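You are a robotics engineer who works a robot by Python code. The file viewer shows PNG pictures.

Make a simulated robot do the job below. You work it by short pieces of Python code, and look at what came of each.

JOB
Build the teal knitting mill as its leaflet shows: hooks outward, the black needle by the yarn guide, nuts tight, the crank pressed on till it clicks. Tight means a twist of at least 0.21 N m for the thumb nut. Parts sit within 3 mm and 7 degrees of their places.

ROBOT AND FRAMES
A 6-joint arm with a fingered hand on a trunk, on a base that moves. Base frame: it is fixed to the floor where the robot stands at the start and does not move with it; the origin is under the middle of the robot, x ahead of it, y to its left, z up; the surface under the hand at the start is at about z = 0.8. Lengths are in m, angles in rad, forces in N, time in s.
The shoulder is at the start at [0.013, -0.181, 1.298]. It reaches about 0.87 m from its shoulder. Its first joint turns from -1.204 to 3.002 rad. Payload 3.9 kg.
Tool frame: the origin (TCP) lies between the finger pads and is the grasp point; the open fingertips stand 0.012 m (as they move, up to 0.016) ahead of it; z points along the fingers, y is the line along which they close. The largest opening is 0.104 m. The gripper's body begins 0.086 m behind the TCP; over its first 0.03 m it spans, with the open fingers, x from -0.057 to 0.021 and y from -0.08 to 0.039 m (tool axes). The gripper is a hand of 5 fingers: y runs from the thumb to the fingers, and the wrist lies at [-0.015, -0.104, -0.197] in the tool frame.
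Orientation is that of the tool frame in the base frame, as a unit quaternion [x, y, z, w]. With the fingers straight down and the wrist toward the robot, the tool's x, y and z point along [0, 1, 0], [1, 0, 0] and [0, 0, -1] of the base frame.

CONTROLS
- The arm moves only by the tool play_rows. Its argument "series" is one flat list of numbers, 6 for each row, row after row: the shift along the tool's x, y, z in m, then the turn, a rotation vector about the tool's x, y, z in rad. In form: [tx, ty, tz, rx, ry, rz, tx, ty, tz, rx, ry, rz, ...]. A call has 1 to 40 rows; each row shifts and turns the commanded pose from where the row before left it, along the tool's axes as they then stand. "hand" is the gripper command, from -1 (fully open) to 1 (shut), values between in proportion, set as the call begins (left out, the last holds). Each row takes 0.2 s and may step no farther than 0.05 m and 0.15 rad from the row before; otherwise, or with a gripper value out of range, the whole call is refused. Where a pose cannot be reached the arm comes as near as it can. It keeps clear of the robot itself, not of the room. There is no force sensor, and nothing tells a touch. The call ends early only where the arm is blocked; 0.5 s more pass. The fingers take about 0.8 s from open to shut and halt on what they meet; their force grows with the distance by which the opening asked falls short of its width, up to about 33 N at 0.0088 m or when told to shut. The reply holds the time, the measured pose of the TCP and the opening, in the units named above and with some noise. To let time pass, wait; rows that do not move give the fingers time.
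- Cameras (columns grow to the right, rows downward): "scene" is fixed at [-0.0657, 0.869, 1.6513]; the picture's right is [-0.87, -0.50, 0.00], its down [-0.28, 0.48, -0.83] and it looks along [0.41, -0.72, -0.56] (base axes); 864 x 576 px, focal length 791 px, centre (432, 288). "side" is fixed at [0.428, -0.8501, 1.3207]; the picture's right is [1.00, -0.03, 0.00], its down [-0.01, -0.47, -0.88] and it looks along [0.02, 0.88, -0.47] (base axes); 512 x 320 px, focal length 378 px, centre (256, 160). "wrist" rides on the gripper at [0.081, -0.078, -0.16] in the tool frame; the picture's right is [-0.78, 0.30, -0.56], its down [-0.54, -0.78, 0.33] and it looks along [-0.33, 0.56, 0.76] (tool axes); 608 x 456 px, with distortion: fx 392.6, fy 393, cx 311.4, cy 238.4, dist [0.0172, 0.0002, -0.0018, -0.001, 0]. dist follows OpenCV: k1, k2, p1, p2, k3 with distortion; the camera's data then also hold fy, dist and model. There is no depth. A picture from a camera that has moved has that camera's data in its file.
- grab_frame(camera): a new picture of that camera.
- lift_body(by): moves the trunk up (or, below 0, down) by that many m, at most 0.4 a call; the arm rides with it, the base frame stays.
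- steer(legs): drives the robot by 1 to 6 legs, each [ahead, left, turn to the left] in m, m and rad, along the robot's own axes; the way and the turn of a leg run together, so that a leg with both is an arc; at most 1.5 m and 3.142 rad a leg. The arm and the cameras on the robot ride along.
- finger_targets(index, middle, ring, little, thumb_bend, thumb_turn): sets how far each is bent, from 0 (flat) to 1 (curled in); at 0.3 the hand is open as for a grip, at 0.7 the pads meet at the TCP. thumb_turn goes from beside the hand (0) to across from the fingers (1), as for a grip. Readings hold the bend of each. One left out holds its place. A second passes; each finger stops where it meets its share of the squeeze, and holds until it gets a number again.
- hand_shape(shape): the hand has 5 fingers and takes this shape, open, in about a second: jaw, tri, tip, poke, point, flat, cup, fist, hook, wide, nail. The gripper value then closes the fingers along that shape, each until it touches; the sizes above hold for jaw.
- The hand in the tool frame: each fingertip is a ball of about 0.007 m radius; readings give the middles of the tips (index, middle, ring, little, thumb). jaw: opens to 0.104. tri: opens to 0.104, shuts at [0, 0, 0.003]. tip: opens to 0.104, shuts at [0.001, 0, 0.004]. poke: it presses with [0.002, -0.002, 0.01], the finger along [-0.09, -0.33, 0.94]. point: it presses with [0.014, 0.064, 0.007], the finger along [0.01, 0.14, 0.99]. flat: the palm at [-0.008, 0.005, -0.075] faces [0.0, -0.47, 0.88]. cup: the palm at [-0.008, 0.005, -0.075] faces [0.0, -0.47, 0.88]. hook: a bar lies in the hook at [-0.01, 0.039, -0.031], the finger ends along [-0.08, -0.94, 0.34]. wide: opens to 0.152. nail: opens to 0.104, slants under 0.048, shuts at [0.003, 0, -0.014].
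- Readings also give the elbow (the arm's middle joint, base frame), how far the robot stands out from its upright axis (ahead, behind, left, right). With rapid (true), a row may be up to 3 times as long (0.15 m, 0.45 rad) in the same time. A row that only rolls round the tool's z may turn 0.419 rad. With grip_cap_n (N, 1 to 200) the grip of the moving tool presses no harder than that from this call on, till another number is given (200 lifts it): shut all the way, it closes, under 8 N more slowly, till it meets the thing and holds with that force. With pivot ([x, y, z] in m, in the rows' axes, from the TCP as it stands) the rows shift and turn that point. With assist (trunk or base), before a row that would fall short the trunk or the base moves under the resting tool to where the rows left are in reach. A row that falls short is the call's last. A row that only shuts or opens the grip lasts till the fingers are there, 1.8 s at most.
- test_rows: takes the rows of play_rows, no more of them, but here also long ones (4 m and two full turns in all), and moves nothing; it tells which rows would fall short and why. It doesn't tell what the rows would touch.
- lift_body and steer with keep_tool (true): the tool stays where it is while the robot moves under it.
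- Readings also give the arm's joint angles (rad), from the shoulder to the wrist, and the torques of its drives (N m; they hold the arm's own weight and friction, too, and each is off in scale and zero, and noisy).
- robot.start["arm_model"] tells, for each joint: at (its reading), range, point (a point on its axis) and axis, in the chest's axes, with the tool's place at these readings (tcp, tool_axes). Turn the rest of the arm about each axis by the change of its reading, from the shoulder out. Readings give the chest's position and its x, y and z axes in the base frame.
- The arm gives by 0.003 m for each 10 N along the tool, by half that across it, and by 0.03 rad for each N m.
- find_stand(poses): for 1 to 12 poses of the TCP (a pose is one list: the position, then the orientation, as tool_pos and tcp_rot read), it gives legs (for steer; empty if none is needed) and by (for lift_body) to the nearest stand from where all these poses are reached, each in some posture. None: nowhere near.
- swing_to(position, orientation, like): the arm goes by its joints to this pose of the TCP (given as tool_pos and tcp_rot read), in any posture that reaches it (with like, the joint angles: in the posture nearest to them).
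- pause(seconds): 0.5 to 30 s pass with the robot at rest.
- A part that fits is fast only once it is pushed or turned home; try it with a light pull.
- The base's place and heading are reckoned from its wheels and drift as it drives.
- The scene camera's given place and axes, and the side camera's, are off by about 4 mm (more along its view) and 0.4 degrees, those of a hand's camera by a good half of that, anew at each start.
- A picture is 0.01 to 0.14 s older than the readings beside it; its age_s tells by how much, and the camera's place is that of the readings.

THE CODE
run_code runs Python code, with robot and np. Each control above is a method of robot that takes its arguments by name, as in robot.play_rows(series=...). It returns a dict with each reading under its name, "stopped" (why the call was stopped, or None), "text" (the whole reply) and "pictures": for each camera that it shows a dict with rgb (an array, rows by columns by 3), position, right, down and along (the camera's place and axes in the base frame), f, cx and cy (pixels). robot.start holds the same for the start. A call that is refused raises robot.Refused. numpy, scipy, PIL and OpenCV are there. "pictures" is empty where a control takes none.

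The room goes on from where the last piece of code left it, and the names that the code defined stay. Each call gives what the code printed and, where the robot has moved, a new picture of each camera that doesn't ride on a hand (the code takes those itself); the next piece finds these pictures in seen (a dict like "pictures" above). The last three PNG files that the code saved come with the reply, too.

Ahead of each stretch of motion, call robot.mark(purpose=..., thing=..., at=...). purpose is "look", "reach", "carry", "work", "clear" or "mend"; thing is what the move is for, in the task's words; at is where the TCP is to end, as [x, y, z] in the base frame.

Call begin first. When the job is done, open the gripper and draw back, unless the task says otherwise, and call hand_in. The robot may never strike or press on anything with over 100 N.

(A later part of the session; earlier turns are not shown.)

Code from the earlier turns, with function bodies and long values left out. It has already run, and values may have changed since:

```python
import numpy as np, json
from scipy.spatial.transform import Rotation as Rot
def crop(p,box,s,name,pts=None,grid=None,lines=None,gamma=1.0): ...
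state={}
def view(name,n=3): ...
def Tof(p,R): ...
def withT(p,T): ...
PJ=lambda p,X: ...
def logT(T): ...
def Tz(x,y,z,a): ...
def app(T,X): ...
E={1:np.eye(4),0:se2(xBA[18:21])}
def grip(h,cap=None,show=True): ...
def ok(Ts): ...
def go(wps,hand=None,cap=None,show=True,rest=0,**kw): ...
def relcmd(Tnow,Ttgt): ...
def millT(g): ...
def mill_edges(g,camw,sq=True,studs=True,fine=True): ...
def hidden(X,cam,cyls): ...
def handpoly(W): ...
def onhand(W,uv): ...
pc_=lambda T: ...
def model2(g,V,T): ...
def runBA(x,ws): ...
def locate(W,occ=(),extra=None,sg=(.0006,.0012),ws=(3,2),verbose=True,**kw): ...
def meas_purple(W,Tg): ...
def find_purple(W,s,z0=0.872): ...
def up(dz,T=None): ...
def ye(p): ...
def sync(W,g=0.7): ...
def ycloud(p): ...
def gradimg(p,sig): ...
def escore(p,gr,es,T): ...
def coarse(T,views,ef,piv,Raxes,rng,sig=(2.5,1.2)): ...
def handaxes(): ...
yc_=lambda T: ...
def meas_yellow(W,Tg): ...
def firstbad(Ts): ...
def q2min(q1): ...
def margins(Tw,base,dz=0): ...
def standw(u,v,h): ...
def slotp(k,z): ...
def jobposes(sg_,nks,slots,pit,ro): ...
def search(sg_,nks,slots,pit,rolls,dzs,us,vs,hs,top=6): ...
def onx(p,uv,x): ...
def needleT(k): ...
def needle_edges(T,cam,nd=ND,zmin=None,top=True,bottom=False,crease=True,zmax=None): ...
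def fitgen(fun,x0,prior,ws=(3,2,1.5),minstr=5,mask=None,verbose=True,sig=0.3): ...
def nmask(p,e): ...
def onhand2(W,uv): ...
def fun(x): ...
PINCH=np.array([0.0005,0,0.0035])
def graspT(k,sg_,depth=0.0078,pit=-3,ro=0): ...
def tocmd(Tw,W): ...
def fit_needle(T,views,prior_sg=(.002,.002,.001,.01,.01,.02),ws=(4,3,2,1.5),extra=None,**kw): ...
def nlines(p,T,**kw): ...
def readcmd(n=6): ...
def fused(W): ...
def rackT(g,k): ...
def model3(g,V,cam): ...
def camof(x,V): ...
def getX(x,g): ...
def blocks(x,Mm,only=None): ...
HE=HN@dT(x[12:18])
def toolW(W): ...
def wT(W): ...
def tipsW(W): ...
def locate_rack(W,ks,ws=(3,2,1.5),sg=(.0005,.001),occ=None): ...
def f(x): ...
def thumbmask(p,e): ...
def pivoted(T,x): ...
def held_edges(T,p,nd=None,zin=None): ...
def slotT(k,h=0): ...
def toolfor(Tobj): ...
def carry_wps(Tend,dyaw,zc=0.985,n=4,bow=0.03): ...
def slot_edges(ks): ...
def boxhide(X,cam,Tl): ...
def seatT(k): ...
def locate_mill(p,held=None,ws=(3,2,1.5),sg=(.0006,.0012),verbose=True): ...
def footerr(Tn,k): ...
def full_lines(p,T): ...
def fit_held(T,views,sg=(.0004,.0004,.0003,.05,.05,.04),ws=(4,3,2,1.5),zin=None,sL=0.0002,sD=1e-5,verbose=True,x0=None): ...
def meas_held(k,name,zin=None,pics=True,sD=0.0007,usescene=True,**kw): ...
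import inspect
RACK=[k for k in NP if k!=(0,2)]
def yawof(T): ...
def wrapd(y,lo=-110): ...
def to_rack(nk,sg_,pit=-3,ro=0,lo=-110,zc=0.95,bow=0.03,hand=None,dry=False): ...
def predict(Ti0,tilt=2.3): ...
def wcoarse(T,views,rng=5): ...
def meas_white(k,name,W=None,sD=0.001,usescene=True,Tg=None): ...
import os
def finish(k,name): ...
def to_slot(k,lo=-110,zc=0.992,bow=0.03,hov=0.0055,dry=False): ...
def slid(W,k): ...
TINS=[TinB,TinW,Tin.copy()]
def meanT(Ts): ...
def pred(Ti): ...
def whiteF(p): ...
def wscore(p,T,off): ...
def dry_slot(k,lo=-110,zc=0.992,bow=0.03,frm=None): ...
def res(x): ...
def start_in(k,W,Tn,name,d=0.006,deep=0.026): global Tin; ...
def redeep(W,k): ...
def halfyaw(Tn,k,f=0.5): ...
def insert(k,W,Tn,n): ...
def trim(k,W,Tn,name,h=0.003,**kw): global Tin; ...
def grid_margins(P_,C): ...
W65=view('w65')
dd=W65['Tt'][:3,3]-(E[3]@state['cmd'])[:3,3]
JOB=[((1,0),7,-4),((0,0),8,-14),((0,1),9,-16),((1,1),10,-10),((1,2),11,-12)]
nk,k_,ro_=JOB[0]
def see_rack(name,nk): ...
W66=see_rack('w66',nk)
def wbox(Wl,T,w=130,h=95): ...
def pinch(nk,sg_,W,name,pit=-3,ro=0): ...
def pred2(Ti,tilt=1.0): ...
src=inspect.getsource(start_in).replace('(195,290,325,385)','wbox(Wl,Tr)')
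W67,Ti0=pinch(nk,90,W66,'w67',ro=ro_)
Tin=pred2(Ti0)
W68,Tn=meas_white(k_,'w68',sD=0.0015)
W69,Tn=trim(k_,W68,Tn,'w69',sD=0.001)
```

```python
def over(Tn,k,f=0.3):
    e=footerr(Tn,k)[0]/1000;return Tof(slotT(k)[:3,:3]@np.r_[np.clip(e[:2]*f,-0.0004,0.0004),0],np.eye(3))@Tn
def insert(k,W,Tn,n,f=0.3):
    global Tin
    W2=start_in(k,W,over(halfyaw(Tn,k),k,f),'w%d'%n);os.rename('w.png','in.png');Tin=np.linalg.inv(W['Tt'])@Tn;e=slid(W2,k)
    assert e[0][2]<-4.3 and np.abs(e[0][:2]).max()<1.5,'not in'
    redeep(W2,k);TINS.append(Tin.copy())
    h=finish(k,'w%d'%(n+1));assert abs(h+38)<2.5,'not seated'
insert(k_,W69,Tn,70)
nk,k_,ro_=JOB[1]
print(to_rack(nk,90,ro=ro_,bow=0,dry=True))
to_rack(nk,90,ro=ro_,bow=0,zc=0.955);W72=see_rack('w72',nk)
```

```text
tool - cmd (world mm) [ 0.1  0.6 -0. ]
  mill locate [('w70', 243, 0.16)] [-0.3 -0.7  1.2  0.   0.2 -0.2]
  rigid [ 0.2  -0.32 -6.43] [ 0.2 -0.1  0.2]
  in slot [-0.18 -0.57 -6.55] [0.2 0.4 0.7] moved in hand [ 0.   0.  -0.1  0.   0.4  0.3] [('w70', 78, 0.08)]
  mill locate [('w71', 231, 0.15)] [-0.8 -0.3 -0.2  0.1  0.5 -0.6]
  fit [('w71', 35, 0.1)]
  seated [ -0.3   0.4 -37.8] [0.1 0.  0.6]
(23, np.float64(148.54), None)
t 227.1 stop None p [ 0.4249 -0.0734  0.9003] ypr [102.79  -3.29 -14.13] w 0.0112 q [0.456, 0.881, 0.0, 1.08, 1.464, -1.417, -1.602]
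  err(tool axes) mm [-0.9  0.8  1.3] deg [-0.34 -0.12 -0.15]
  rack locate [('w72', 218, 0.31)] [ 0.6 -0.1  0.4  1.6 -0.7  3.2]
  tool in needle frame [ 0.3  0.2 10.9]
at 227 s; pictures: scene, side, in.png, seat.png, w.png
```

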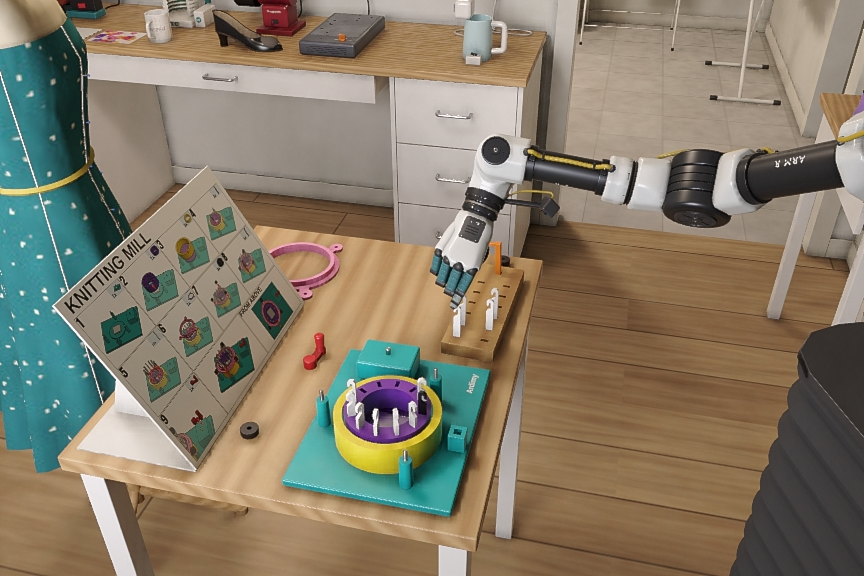

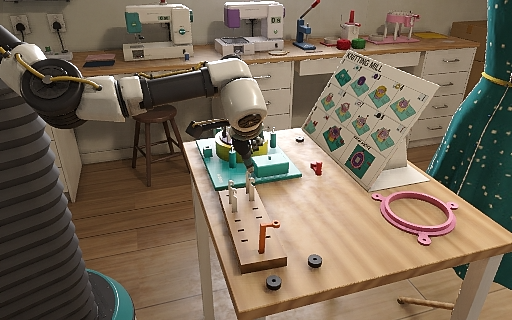

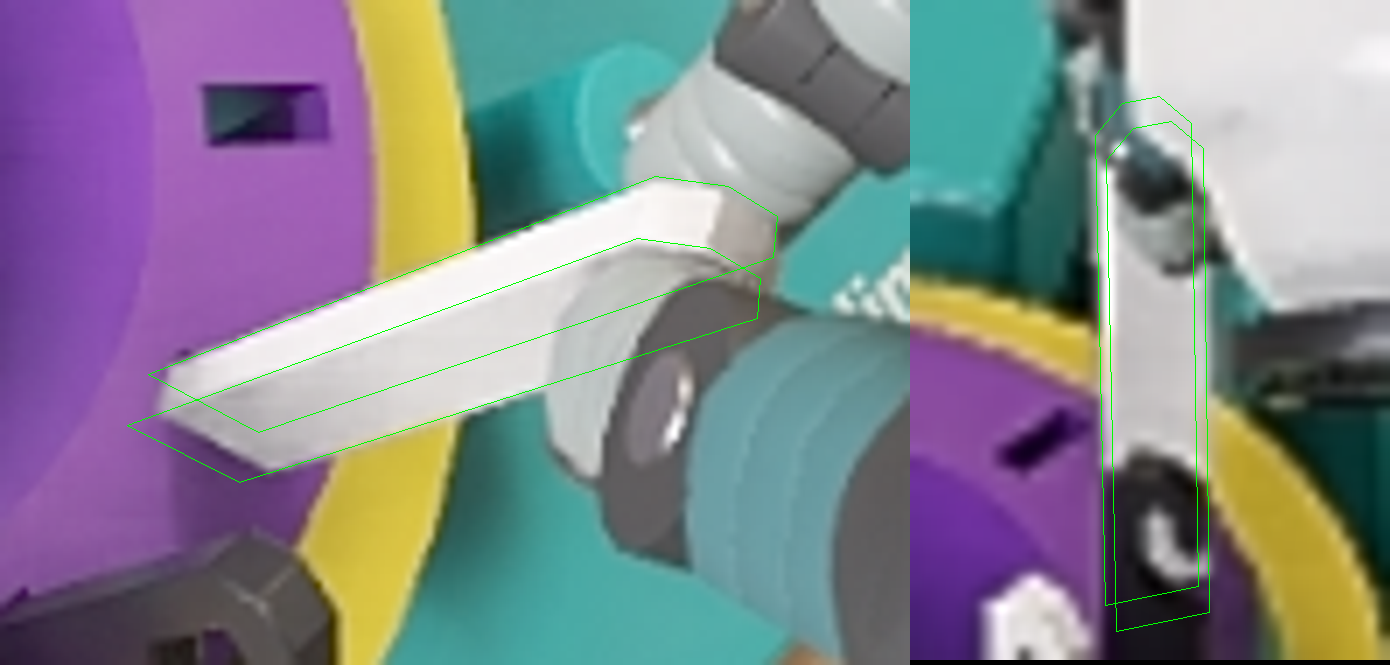

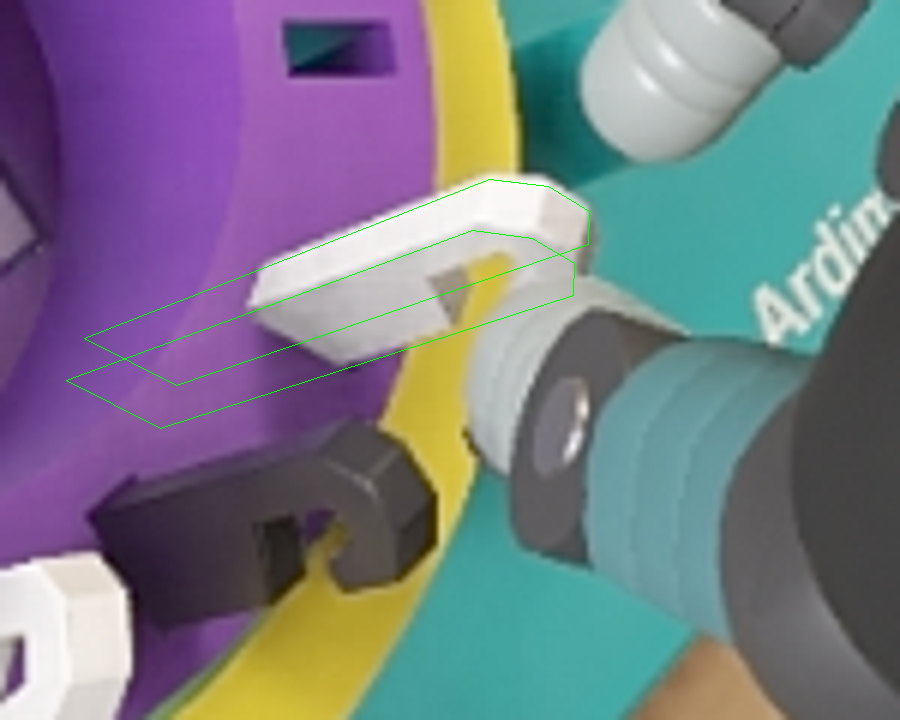

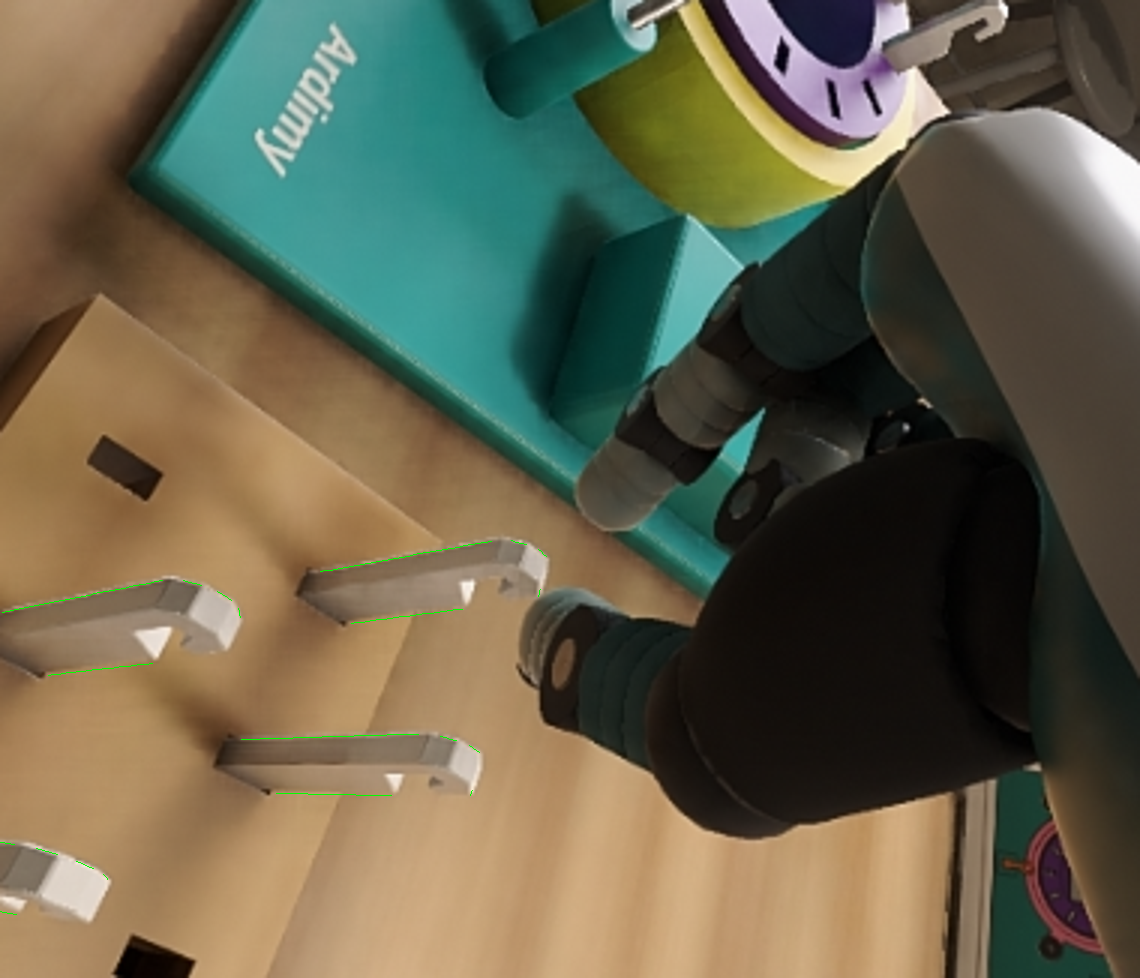

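```python
W73,Ti0=pinch(nk,90,W72,'w73',ro=ro_);Tin=pred2(Ti0,1.8)
print(to_slot(k_,bow=0,dry=True));to_slot(k_,bow=0,hov=0.0055)
W74,Tn=meas_white(k_,'w74',sD=0.0015)
```

```text
t 229.7 stop None p [ 0.4253 -0.0746  0.8833] ypr [102.77  -3.06 -14.11] w 0.0006 q [0.468, 0.853, 0.0, 1.025, 1.442, -1.405, -1.649]
  err(tool axes) mm [-1.7 -0.2 -0.3] deg [-0.29 -0.23 -0.17]
  bend [0.69, 0.94, 0.96, 0.98, 0.69, 1.0] tips [[0.0012, 0.0059, 0.0038], [-0.0093, -0.0037, -0.0487], [-0.025, -0.0069, -0.0573], [-0.036, -0.0082, -0.0637], [-0.0003, -0.0084, 0.003]]
  rack locate [('w73', 170, 0.36)] [ 1.6 -0.1  0.7  1.5 -0.1  2.3]
  fit [('w73', 34, 0.18)]
  needle moved [ 0.81 -0.84 -0.01  0.67  0.26  0.85]  hook point in hand [-0.34 -0.26  4.84]
(23, np.float64(-116.97), None)
t 234.8 stop None p [0.3916 0.1226 0.9481] ypr [-14.22  -4.15 -14.73] w 0.0 q [0.634, 0.012, 0.0, 1.215, -0.689, -1.524, 0.744]
  err(tool axes) mm [-0.2 -1.2 -1.2] deg [-0.08 -0.29 -0.2 ]
  mill locate [('w74', 233, 0.14)] [ 0.  -0.3  0.5 -0.4  0.  -0.4]
  coarse [0.48 1.3  4.8  0.57] [-0.29 -0.16 -0.06  0.23  0.72]
  coarse foot [ 1.14 -8.29  6.49] [-5.4 -0.2  0.2]
  foot (radial,tang,height) [ 1.01 -8.66  6.36] [-5.6  0.   1.7] [('w74', 96, 0.08), ('scene', 56, 0.15)] x [-0.12  0.07 -0.07  5.81  3.03 25.74 -0.    0.03 -0.12  0.03] 
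  vs prior [ 0.31  0.56 -0.26 -5.65  0.35  1.52]
at 235 s; pictures: scene, side, g.png, w.png
```

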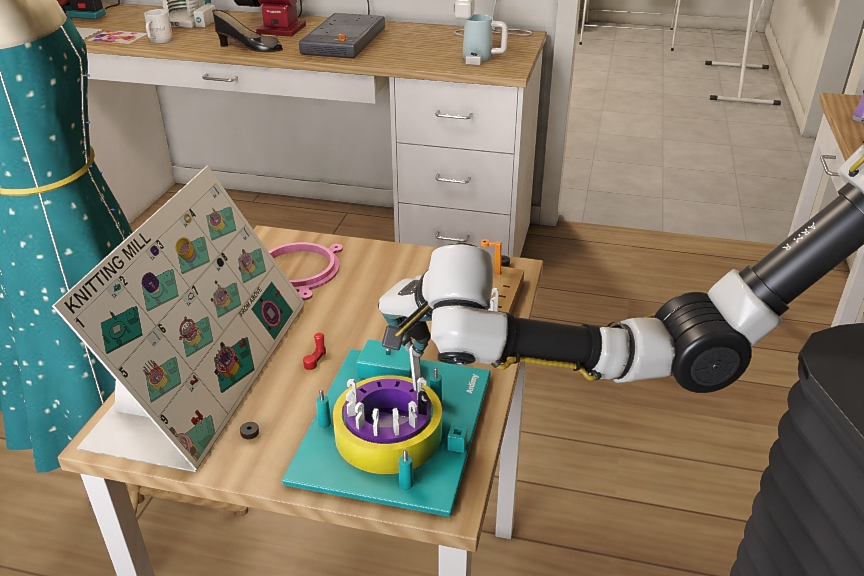

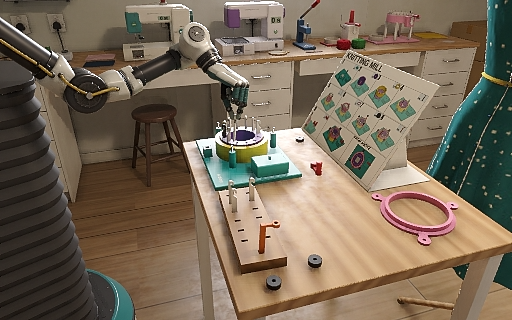

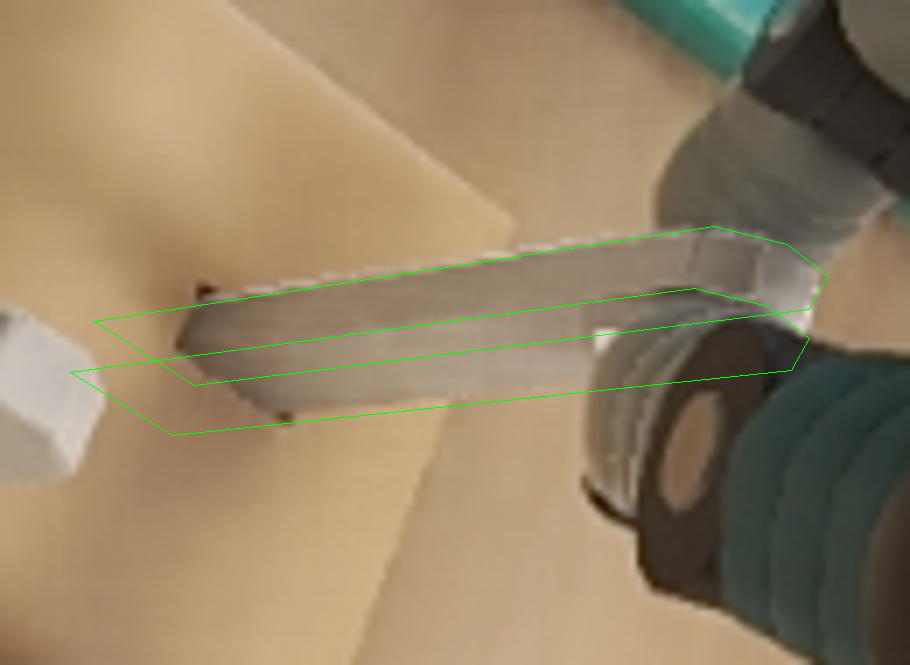

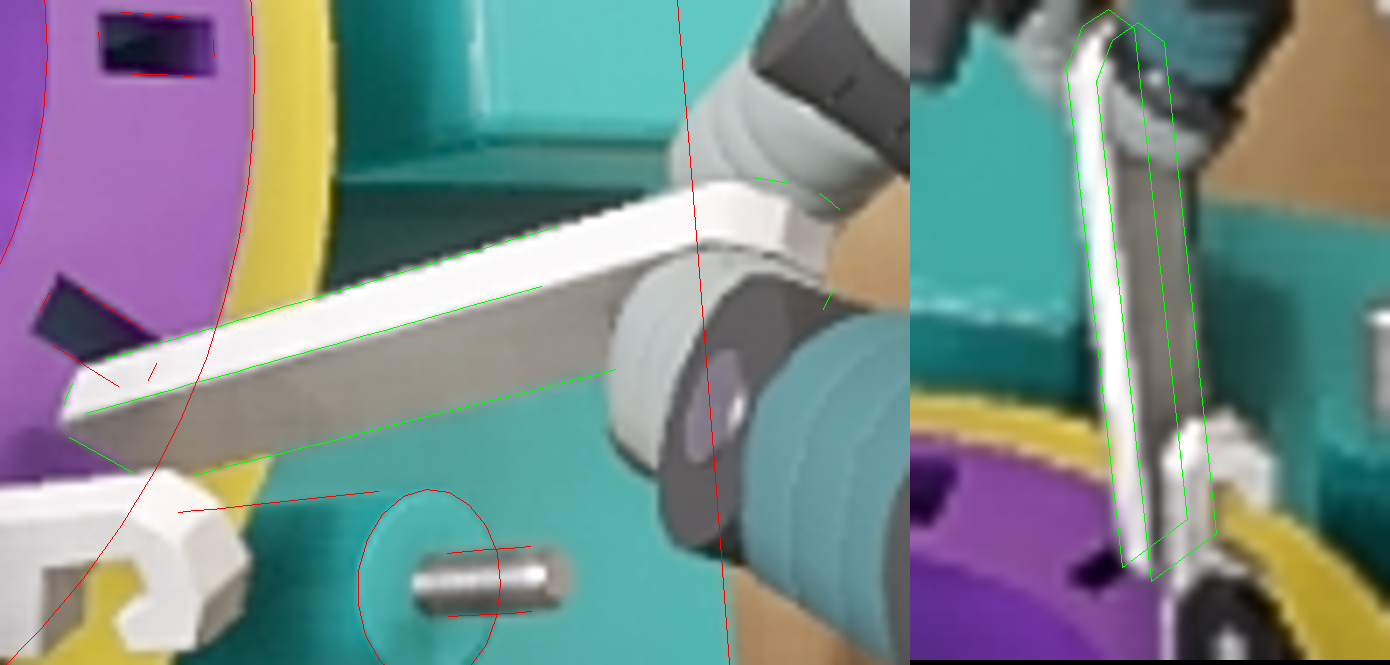

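```python
def trim(k,W,Tn,name,h=0.003,**kw):
    global Tin
    Tin=np.linalg.inv(W['Tt'])@Tn
    T=relcmd(halfyaw(Tn,k),slotT(k,h));go([up(0.001,T),T],v=0.005,w=0.05,ease=0.5,rest=1,show=False)
    return meas_white(k,name,**kw)
W75,Tn=trim(k_,W74,Tn,'w75',h=0.0035,sD=0.001)
```

```text
mill locate [('w75', 229, 0.13)] [-0.  -0.8  0.5 -0.2  0.   0.3]
  coarse [ 0.71 -0.1  -0.1   0.67] [-0.42 -0.1  -0.3   0.08 -0.78]
  coarse foot [0.06 0.4  3.43] [0.3 0.4 0.5]
  foot (radial,tang,height) [0.37 0.39 3.23] [-0.1  0.1  0.8] [('w75', 99, 0.06), ('scene', 57, 0.21)] x [ 0.4   0.12 -0.01 -3.01  8.39  5.25  0.02  0.05 -0.29  0.17] 
  vs prior [ 0.14  0.1  -0.49  0.11 -0.2   0.3 ]
at 236 s; pictures: scene, side, w.png
```

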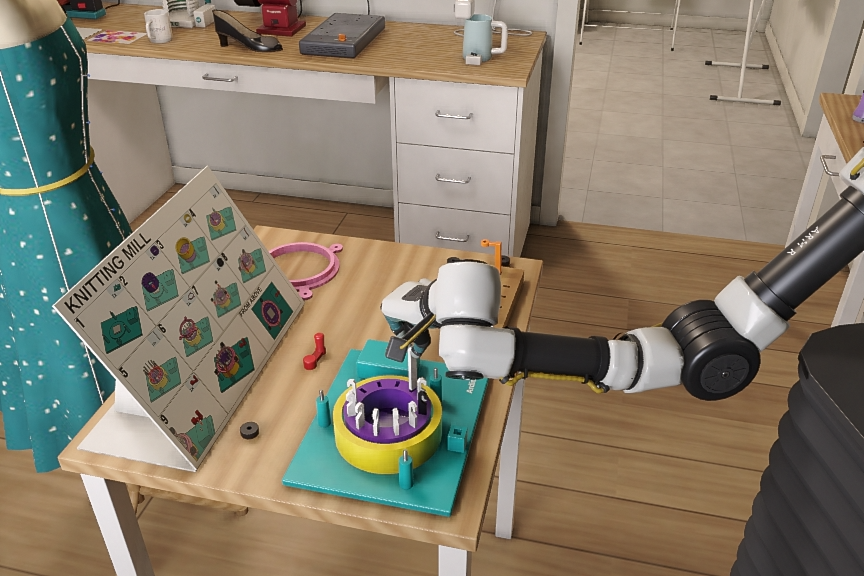

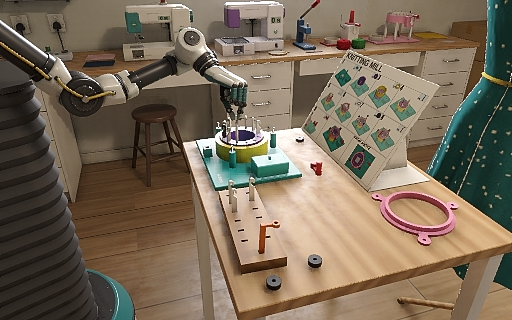

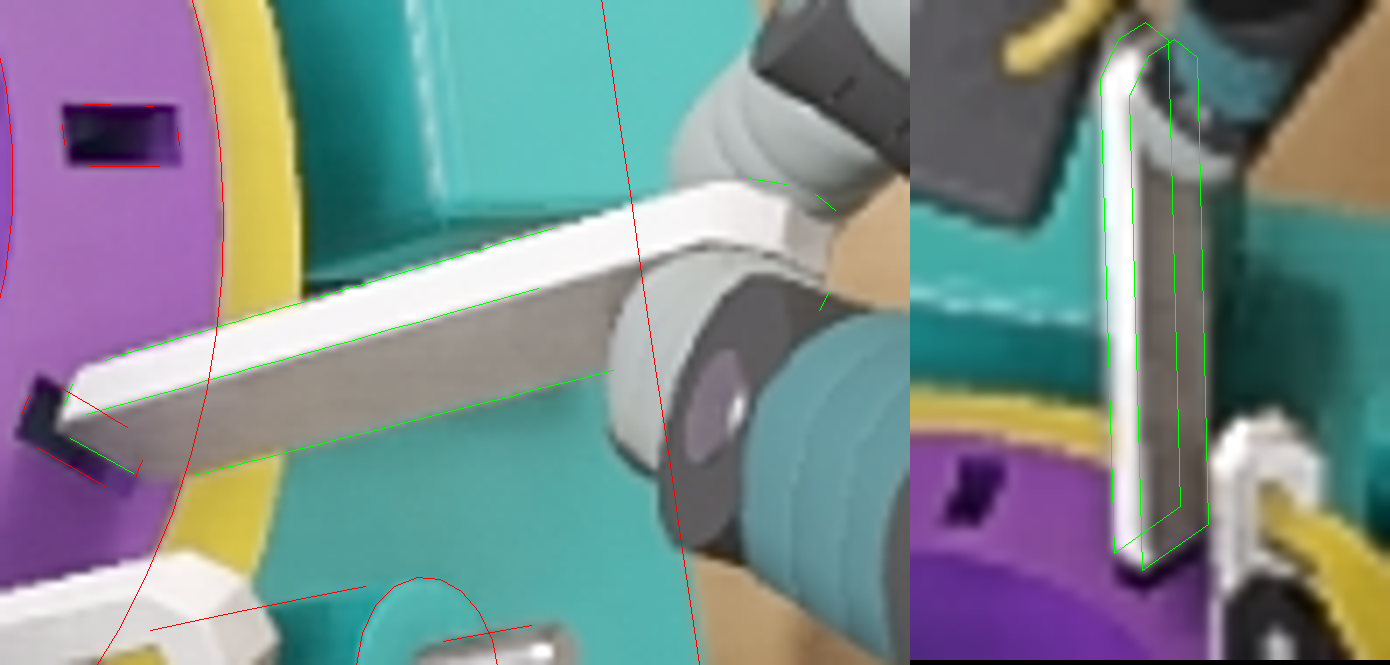

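```python
insert(k_,W75,Tn,76)
nk,k_,ro_=JOB[2]
print(to_rack(nk,90,ro=ro_,bow=0,dry=True))
to_rack(nk,90,ro=ro_,bow=0,zc=0.955);W78=see_rack('w78',nk)
```

```text
tool - cmd (world mm) [-1.3 -0.1  0.8]
  mill locate [('w76', 218, 0.13)] [-1.1 -0.4  0.4  0.  -0.  -0.2]
  rigid [ 0.11 -0.46 -6.76] [-0.2  0.1  0.4]
  in slot [ 0.09 -0.18 -9.17] [0.2 0.1 0.9] moved in hand [ 0.  -0.1 -2.4  0.4 -0.1  0.1] [('w76', 80, 0.08)]
  mill locate [('w77', 194, 0.18)] [-0.2 -1.2 -0.1  0.1  0.1  0.5]
  fit [('w77', 34, 0.09)]
  seated [ -0.1   0.4 -37.4] [0.1 0.  0.6]
(20, np.float64(118.27000000000001), None)
t 244.5 stop None p [ 0.4317 -0.108   0.901 ] ypr [102.72  -3.11 -15.84] w 0.0116 q [0.452, 0.93, 0.0, 1.005, 1.52, -1.41, -1.696]
  err(tool axes) mm [-0.4 -0.4  0.4] deg [-0.15  0.17 -0.12]
  rack locate [('w78', 174, 0.31)] [ 1.1  0.4 -0.4  0.8  0.7  2.7]
  tool in needle frame [-0.8 -0.4 11.9]
at 245 s; pictures: scene, side, in.png, seat.png, w.png
```

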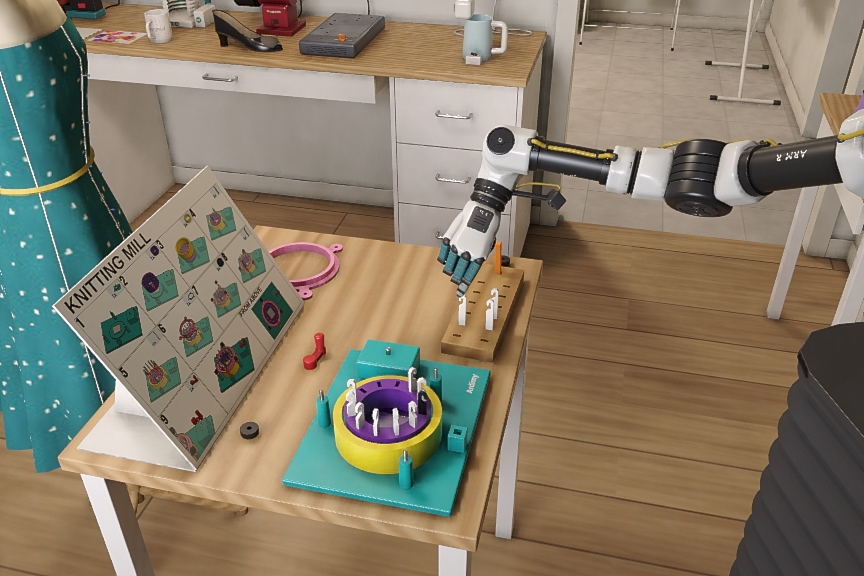

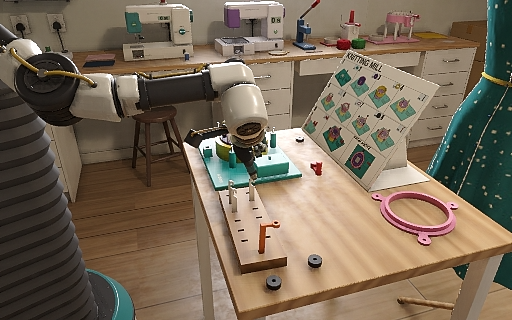

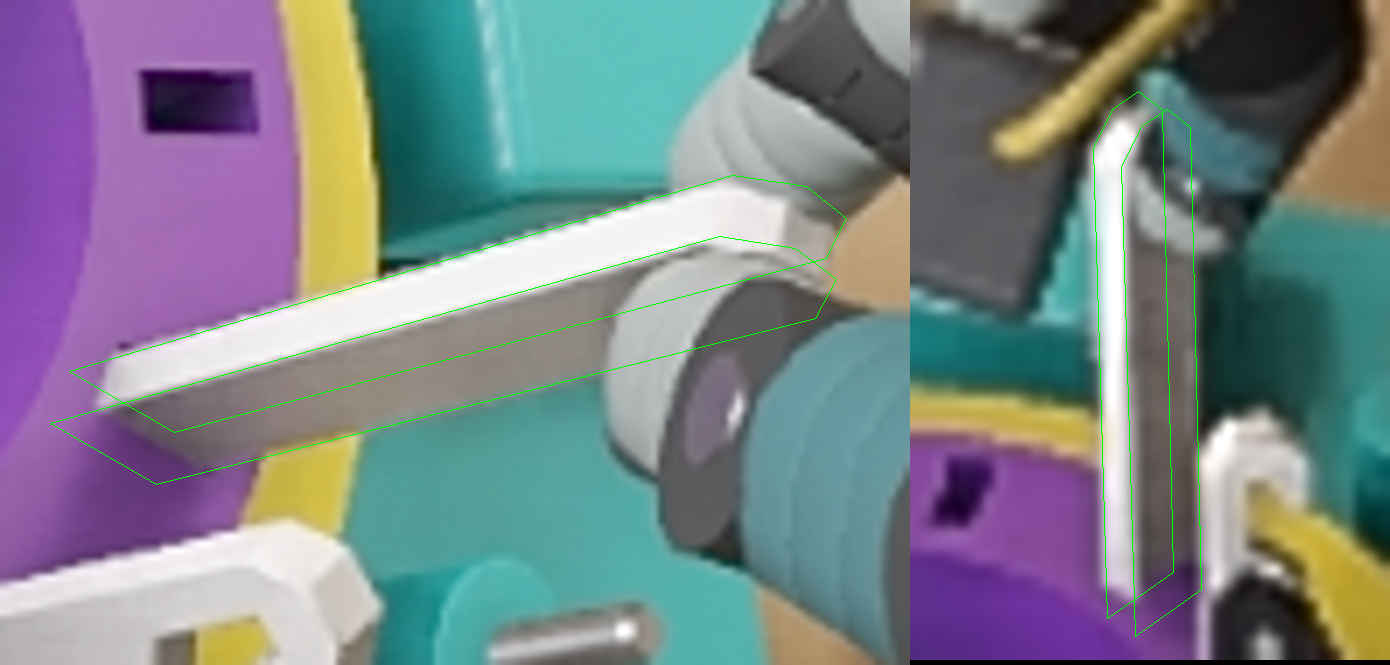

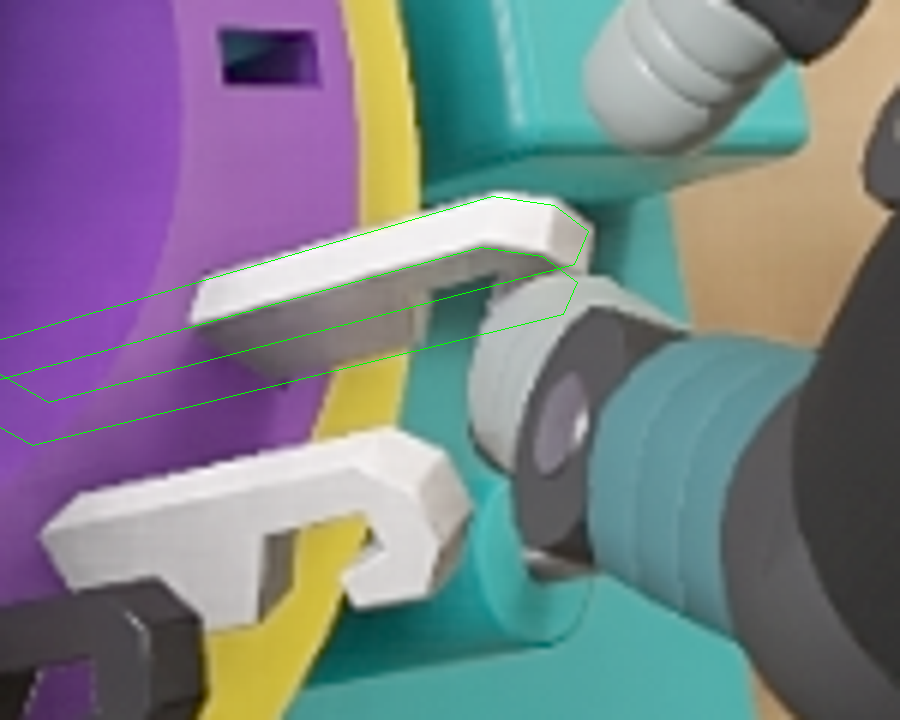

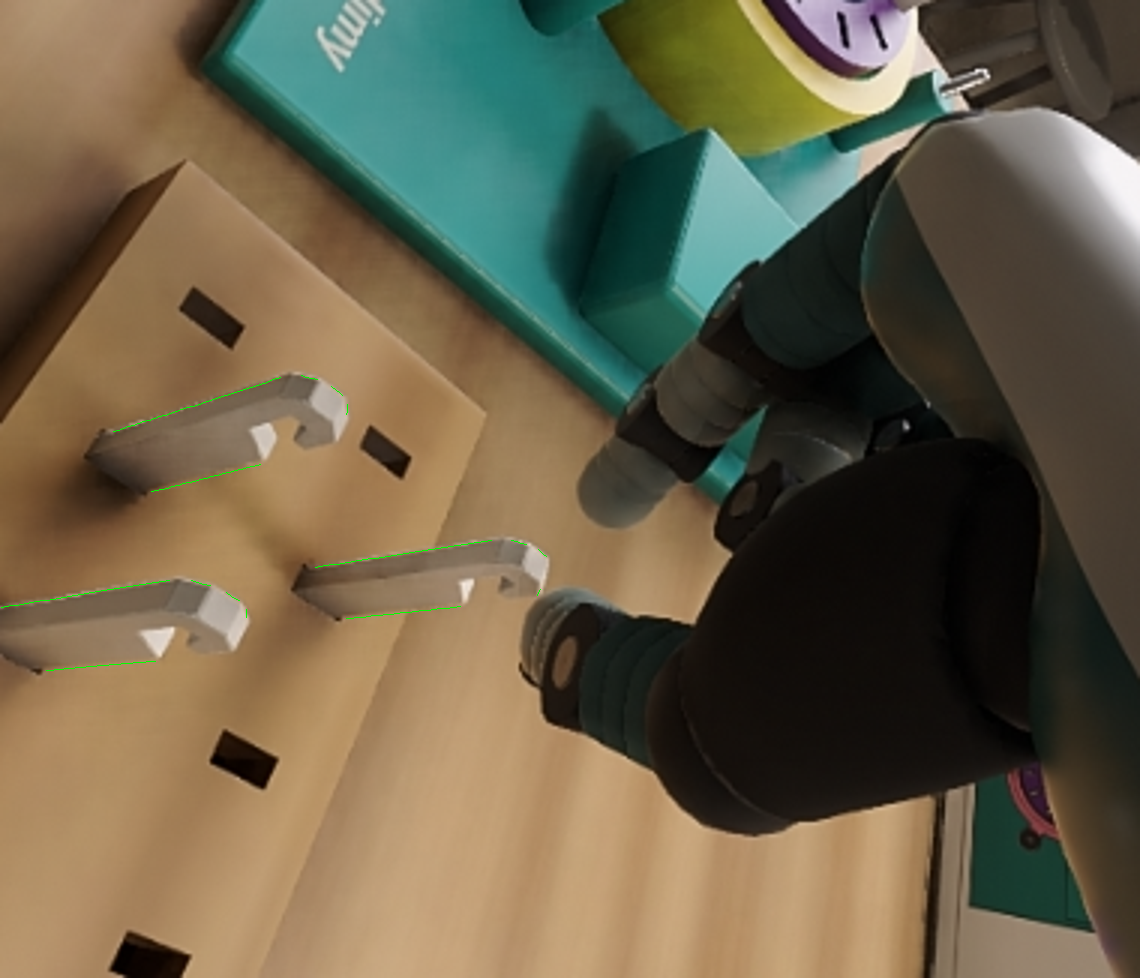

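```python
src=inspect.getsource(pinch).replace('pit=-3,ro=0','pit=-3,ro=0,depth=0.0088').replace('graspT(nk,sg_,pit=pit','graspT(nk,sg_,depth=depth,pit=pit');exec(src,globals())
W79,Ti0=pinch(nk,90,W78,'w79',ro=ro_);Tin=pred2(Ti0,2.5)
print(to_slot(k_,bow=0,dry=True));to_slot(k_,bow=0,hov=0.0055)
W80,Tn=meas_white(k_,'w80',sD=0.0015)
```

```text
t 247.1 stop None p [ 0.4319 -0.1071  0.881 ] ypr [102.49  -2.98 -16.29] w 0.0 q [0.469, 0.895, 0.0, 0.946, 1.489, -1.393, -1.752]
  err(tool axes) mm [-0.2  0.1 -0.4] deg [-0.03 -0.04  0.2 ]
  bend [0.66, 0.97, 0.98, 1.0, 0.7, 1.0] tips [[0.0008, 0.0067, 0.0046], [-0.0082, -0.0029, -0.0529], [-0.0258, -0.0067, -0.0602], [-0.0361, -0.0079, -0.0663], [0.0006, -0.0069, 0.0032]]
  rack locate [('w79', 117, 0.3)] [ 0.3  0.4  0.5  0.9 -0.7  1.7]
  fit [('w79', 33, 0.23)]
  needle moved [-0.22  0.59 -0.   -0.23 -0.44  0.69]  hook point in hand [0.93 0.19 2.95]
(20, np.float64(-86.90000000000002), None)
t 251.5 stop None p [0.4199 0.1231 0.9451] ypr [ 15.8   -5.46 -15.95] w 0.0 q [0.538, 0.117, 0.0, 1.388, -0.374, -1.286, 0.264]
  err(tool axes) mm [ 1.  -0.5 -0.1] deg [ 0.1  -0.06 -0.06]
  mill locate [('w80', 179, 0.16)] [-0.3 -0.6  0.5 -0.1  0.2  0.1]
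  coarse [ 0.44 -0.8   1.3   0.44] [-0.03 -0.14 -0.27  0.37  0.51]
  coarse foot [ 0.41 -2.03  3.82] [-1.8 -0.1 -0. ]
  foot (radial,tang,height) [ 0.48 -2.    3.76] [-2.2 -0.4  2.2] [('w80', 96, 0.08), ('scene', 34, 0.11)] x [ 3.800e-01  4.400e-01  1.000e-02 -5.160e+00  6.520e+00  3.929e+01
  1.000e-02 -4.000e-02 -1.400e-01 -6.000e-02] 
  vs prior [-0.17  0.82 -0.36 -2.13 -0.35  2.25]
at 251 s; pictures: scene, side, g.png, w.png
```

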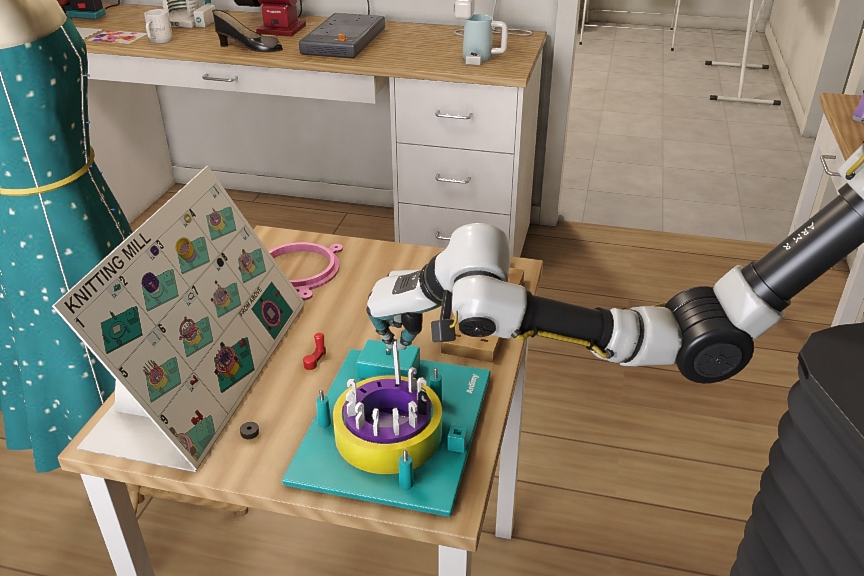

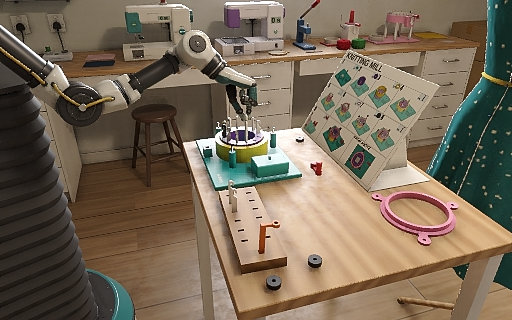

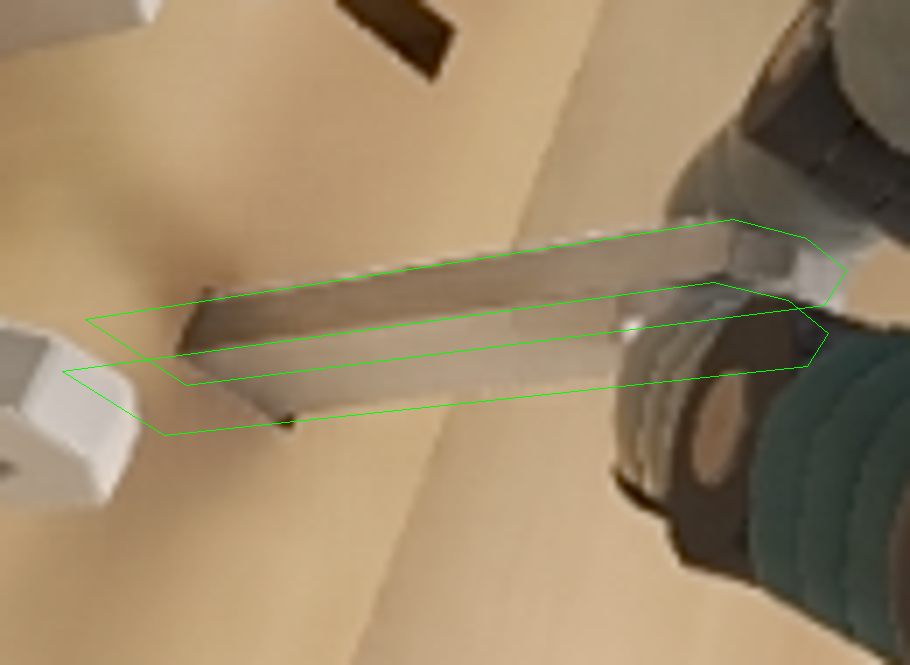

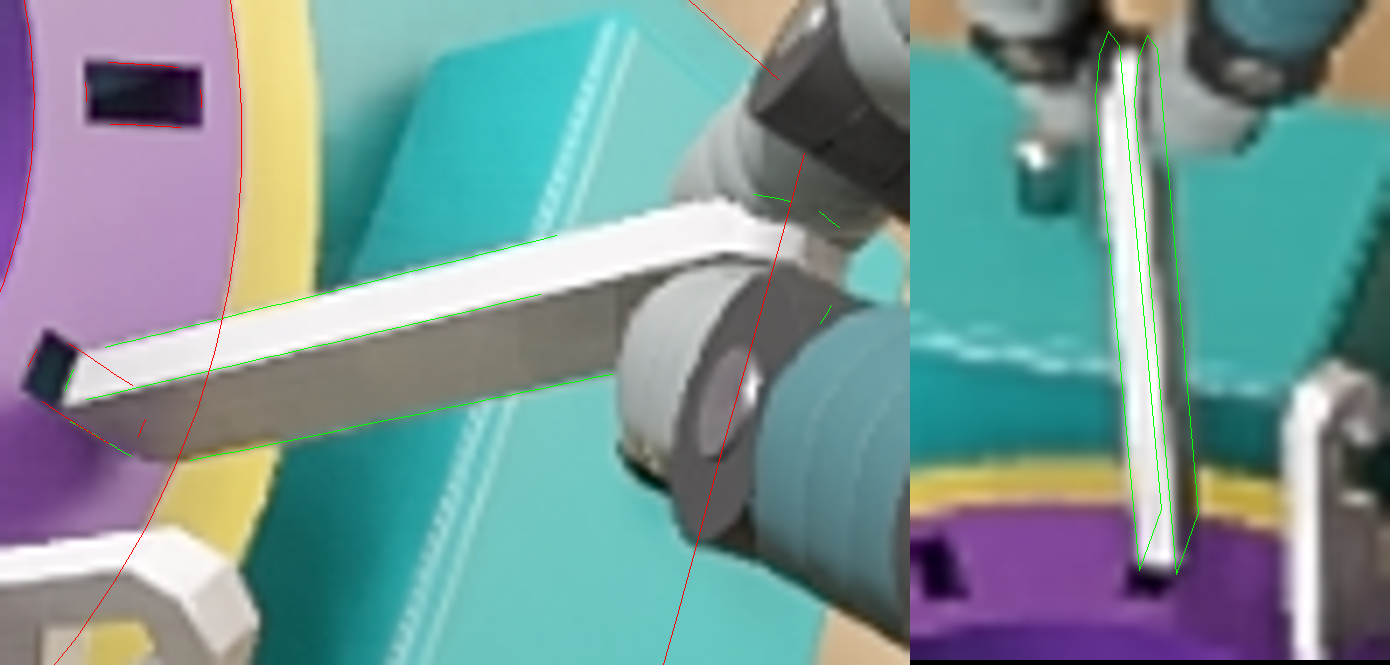

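```python
W81,Tn=trim(k_,W80,Tn,'w81',h=0.003,sD=0.001)
```

```text
mill locate [('w81', 171, 0.17)] [-0.2 -0.8 -0.  -0.1  0.   0.3]
  coarse [ 0.5  -0.1  -0.1   0.49] [-0.18 -0.02 -0.53 -0.25 -0.45]
  coarse foot [0.44 0.69 2.5 ] [ 0.3 -0.5  1.3]
  foot (radial,tang,height) [0.83 1.06 2.11] [ 0.3 -0.7  1.8] [('w81', 95, 0.08), ('scene', 32, 0.15)] x [ 0.1   0.11 -0.06 -2.2  -0.55  8.32  0.03 -0.01 -0.51 -0.18] 
  vs prior [ 0.14  0.14 -0.92  0.27 -0.47  0.48]
at 252 s; pictures: scene, side, w.png
```

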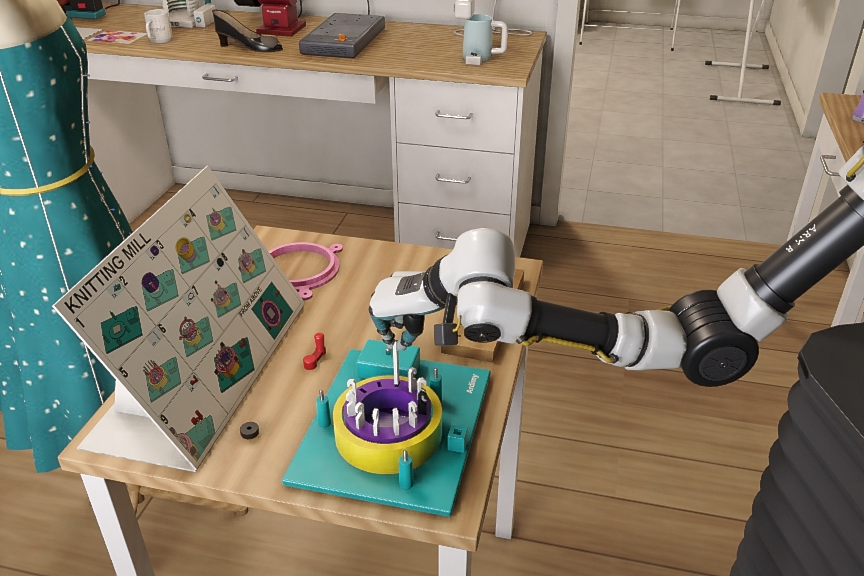

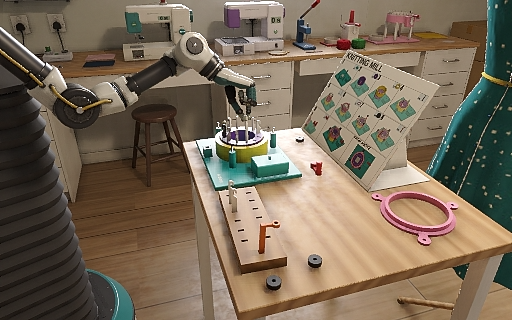

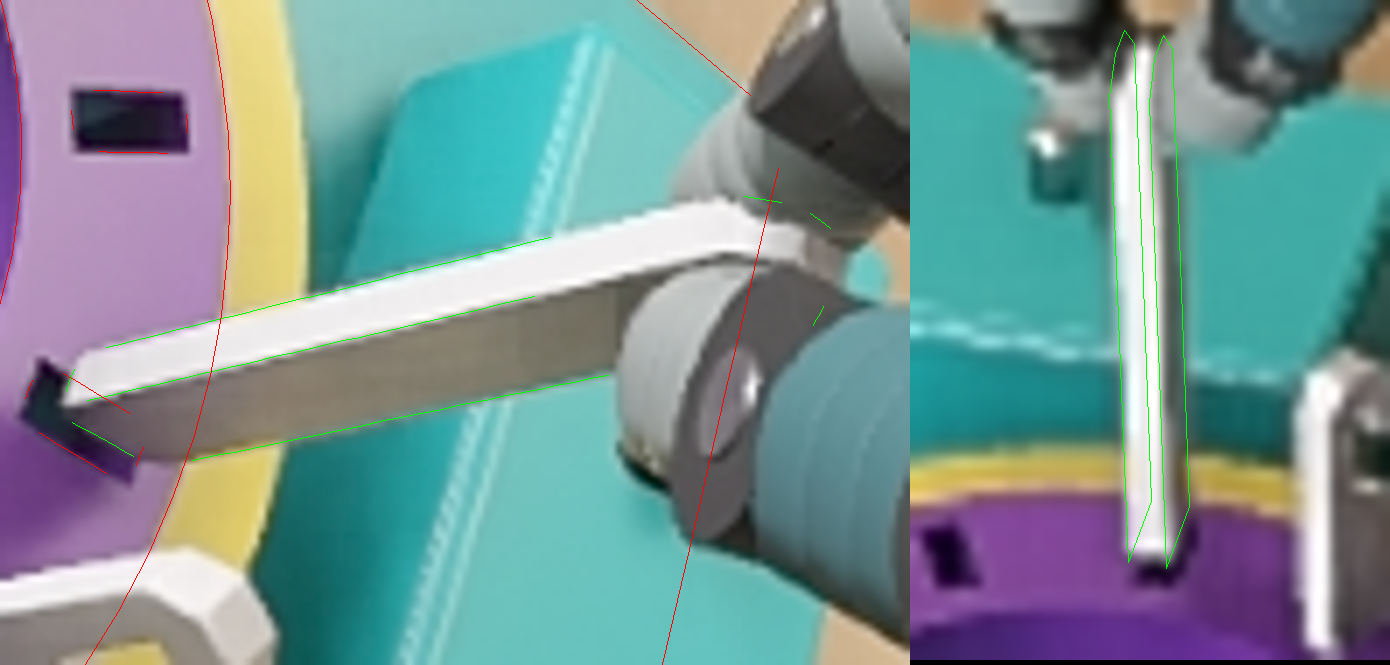

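```python
insert(k_,W81,Tn,82,f=0.0)
nk,k_,ro_=JOB[3]
print(to_rack(nk,90,ro=ro_,bow=0,dry=True))
to_rack(nk,90,ro=ro_,bow=0,zc=0.955);W84=see_rack('w84',nk)
```

```text
tool - cmd (world mm) [-0.8  0.2 -0.7]
  mill locate [('w82', 170, 0.15)] [ 0.2 -0.4 -0.1 -0.2  0.1  0.4]
  rigid [ 0.06 -0.46 -5.21] [ 0.1  0.3 -0.1]
  in slot [-0.16 -0.05 -7.4 ] [0.4 0.5 0.6] moved in hand [-0.   0.  -2.2  0.3  0.1 -0.2] [('w82', 80, 0.07)]
  mill locate [('w83', 171, 0.18)] [ 0.1 -0.7  0.2 -0.2  0.   0.5]
  fit [('w83', 35, 0.09)]
  seated [  0.    0.2 -36.9] [ 0.1 -0.   0.9]
(16, np.float64(88.94), None)
t 260.3 stop None p [ 0.3834 -0.1176  0.9032] ypr [102.6   -3.08  -9.81] w 0.012 q [0.225, 1.045, 0.0, 1.218, 1.689, -1.372, -1.55]
  err(tool axes) mm [ 0.7  0.9 -2. ] deg [-0.09  0.19 -0.02]
  rack locate [('w84', 121, 0.29)] [ 1.1 -0.   1.   0.1  0.1  1.4]
  tool in needle frame [-1.5  0.3 12.6]
at 260 s; pictures: scene, side, in.png, seat.png, w.png
```

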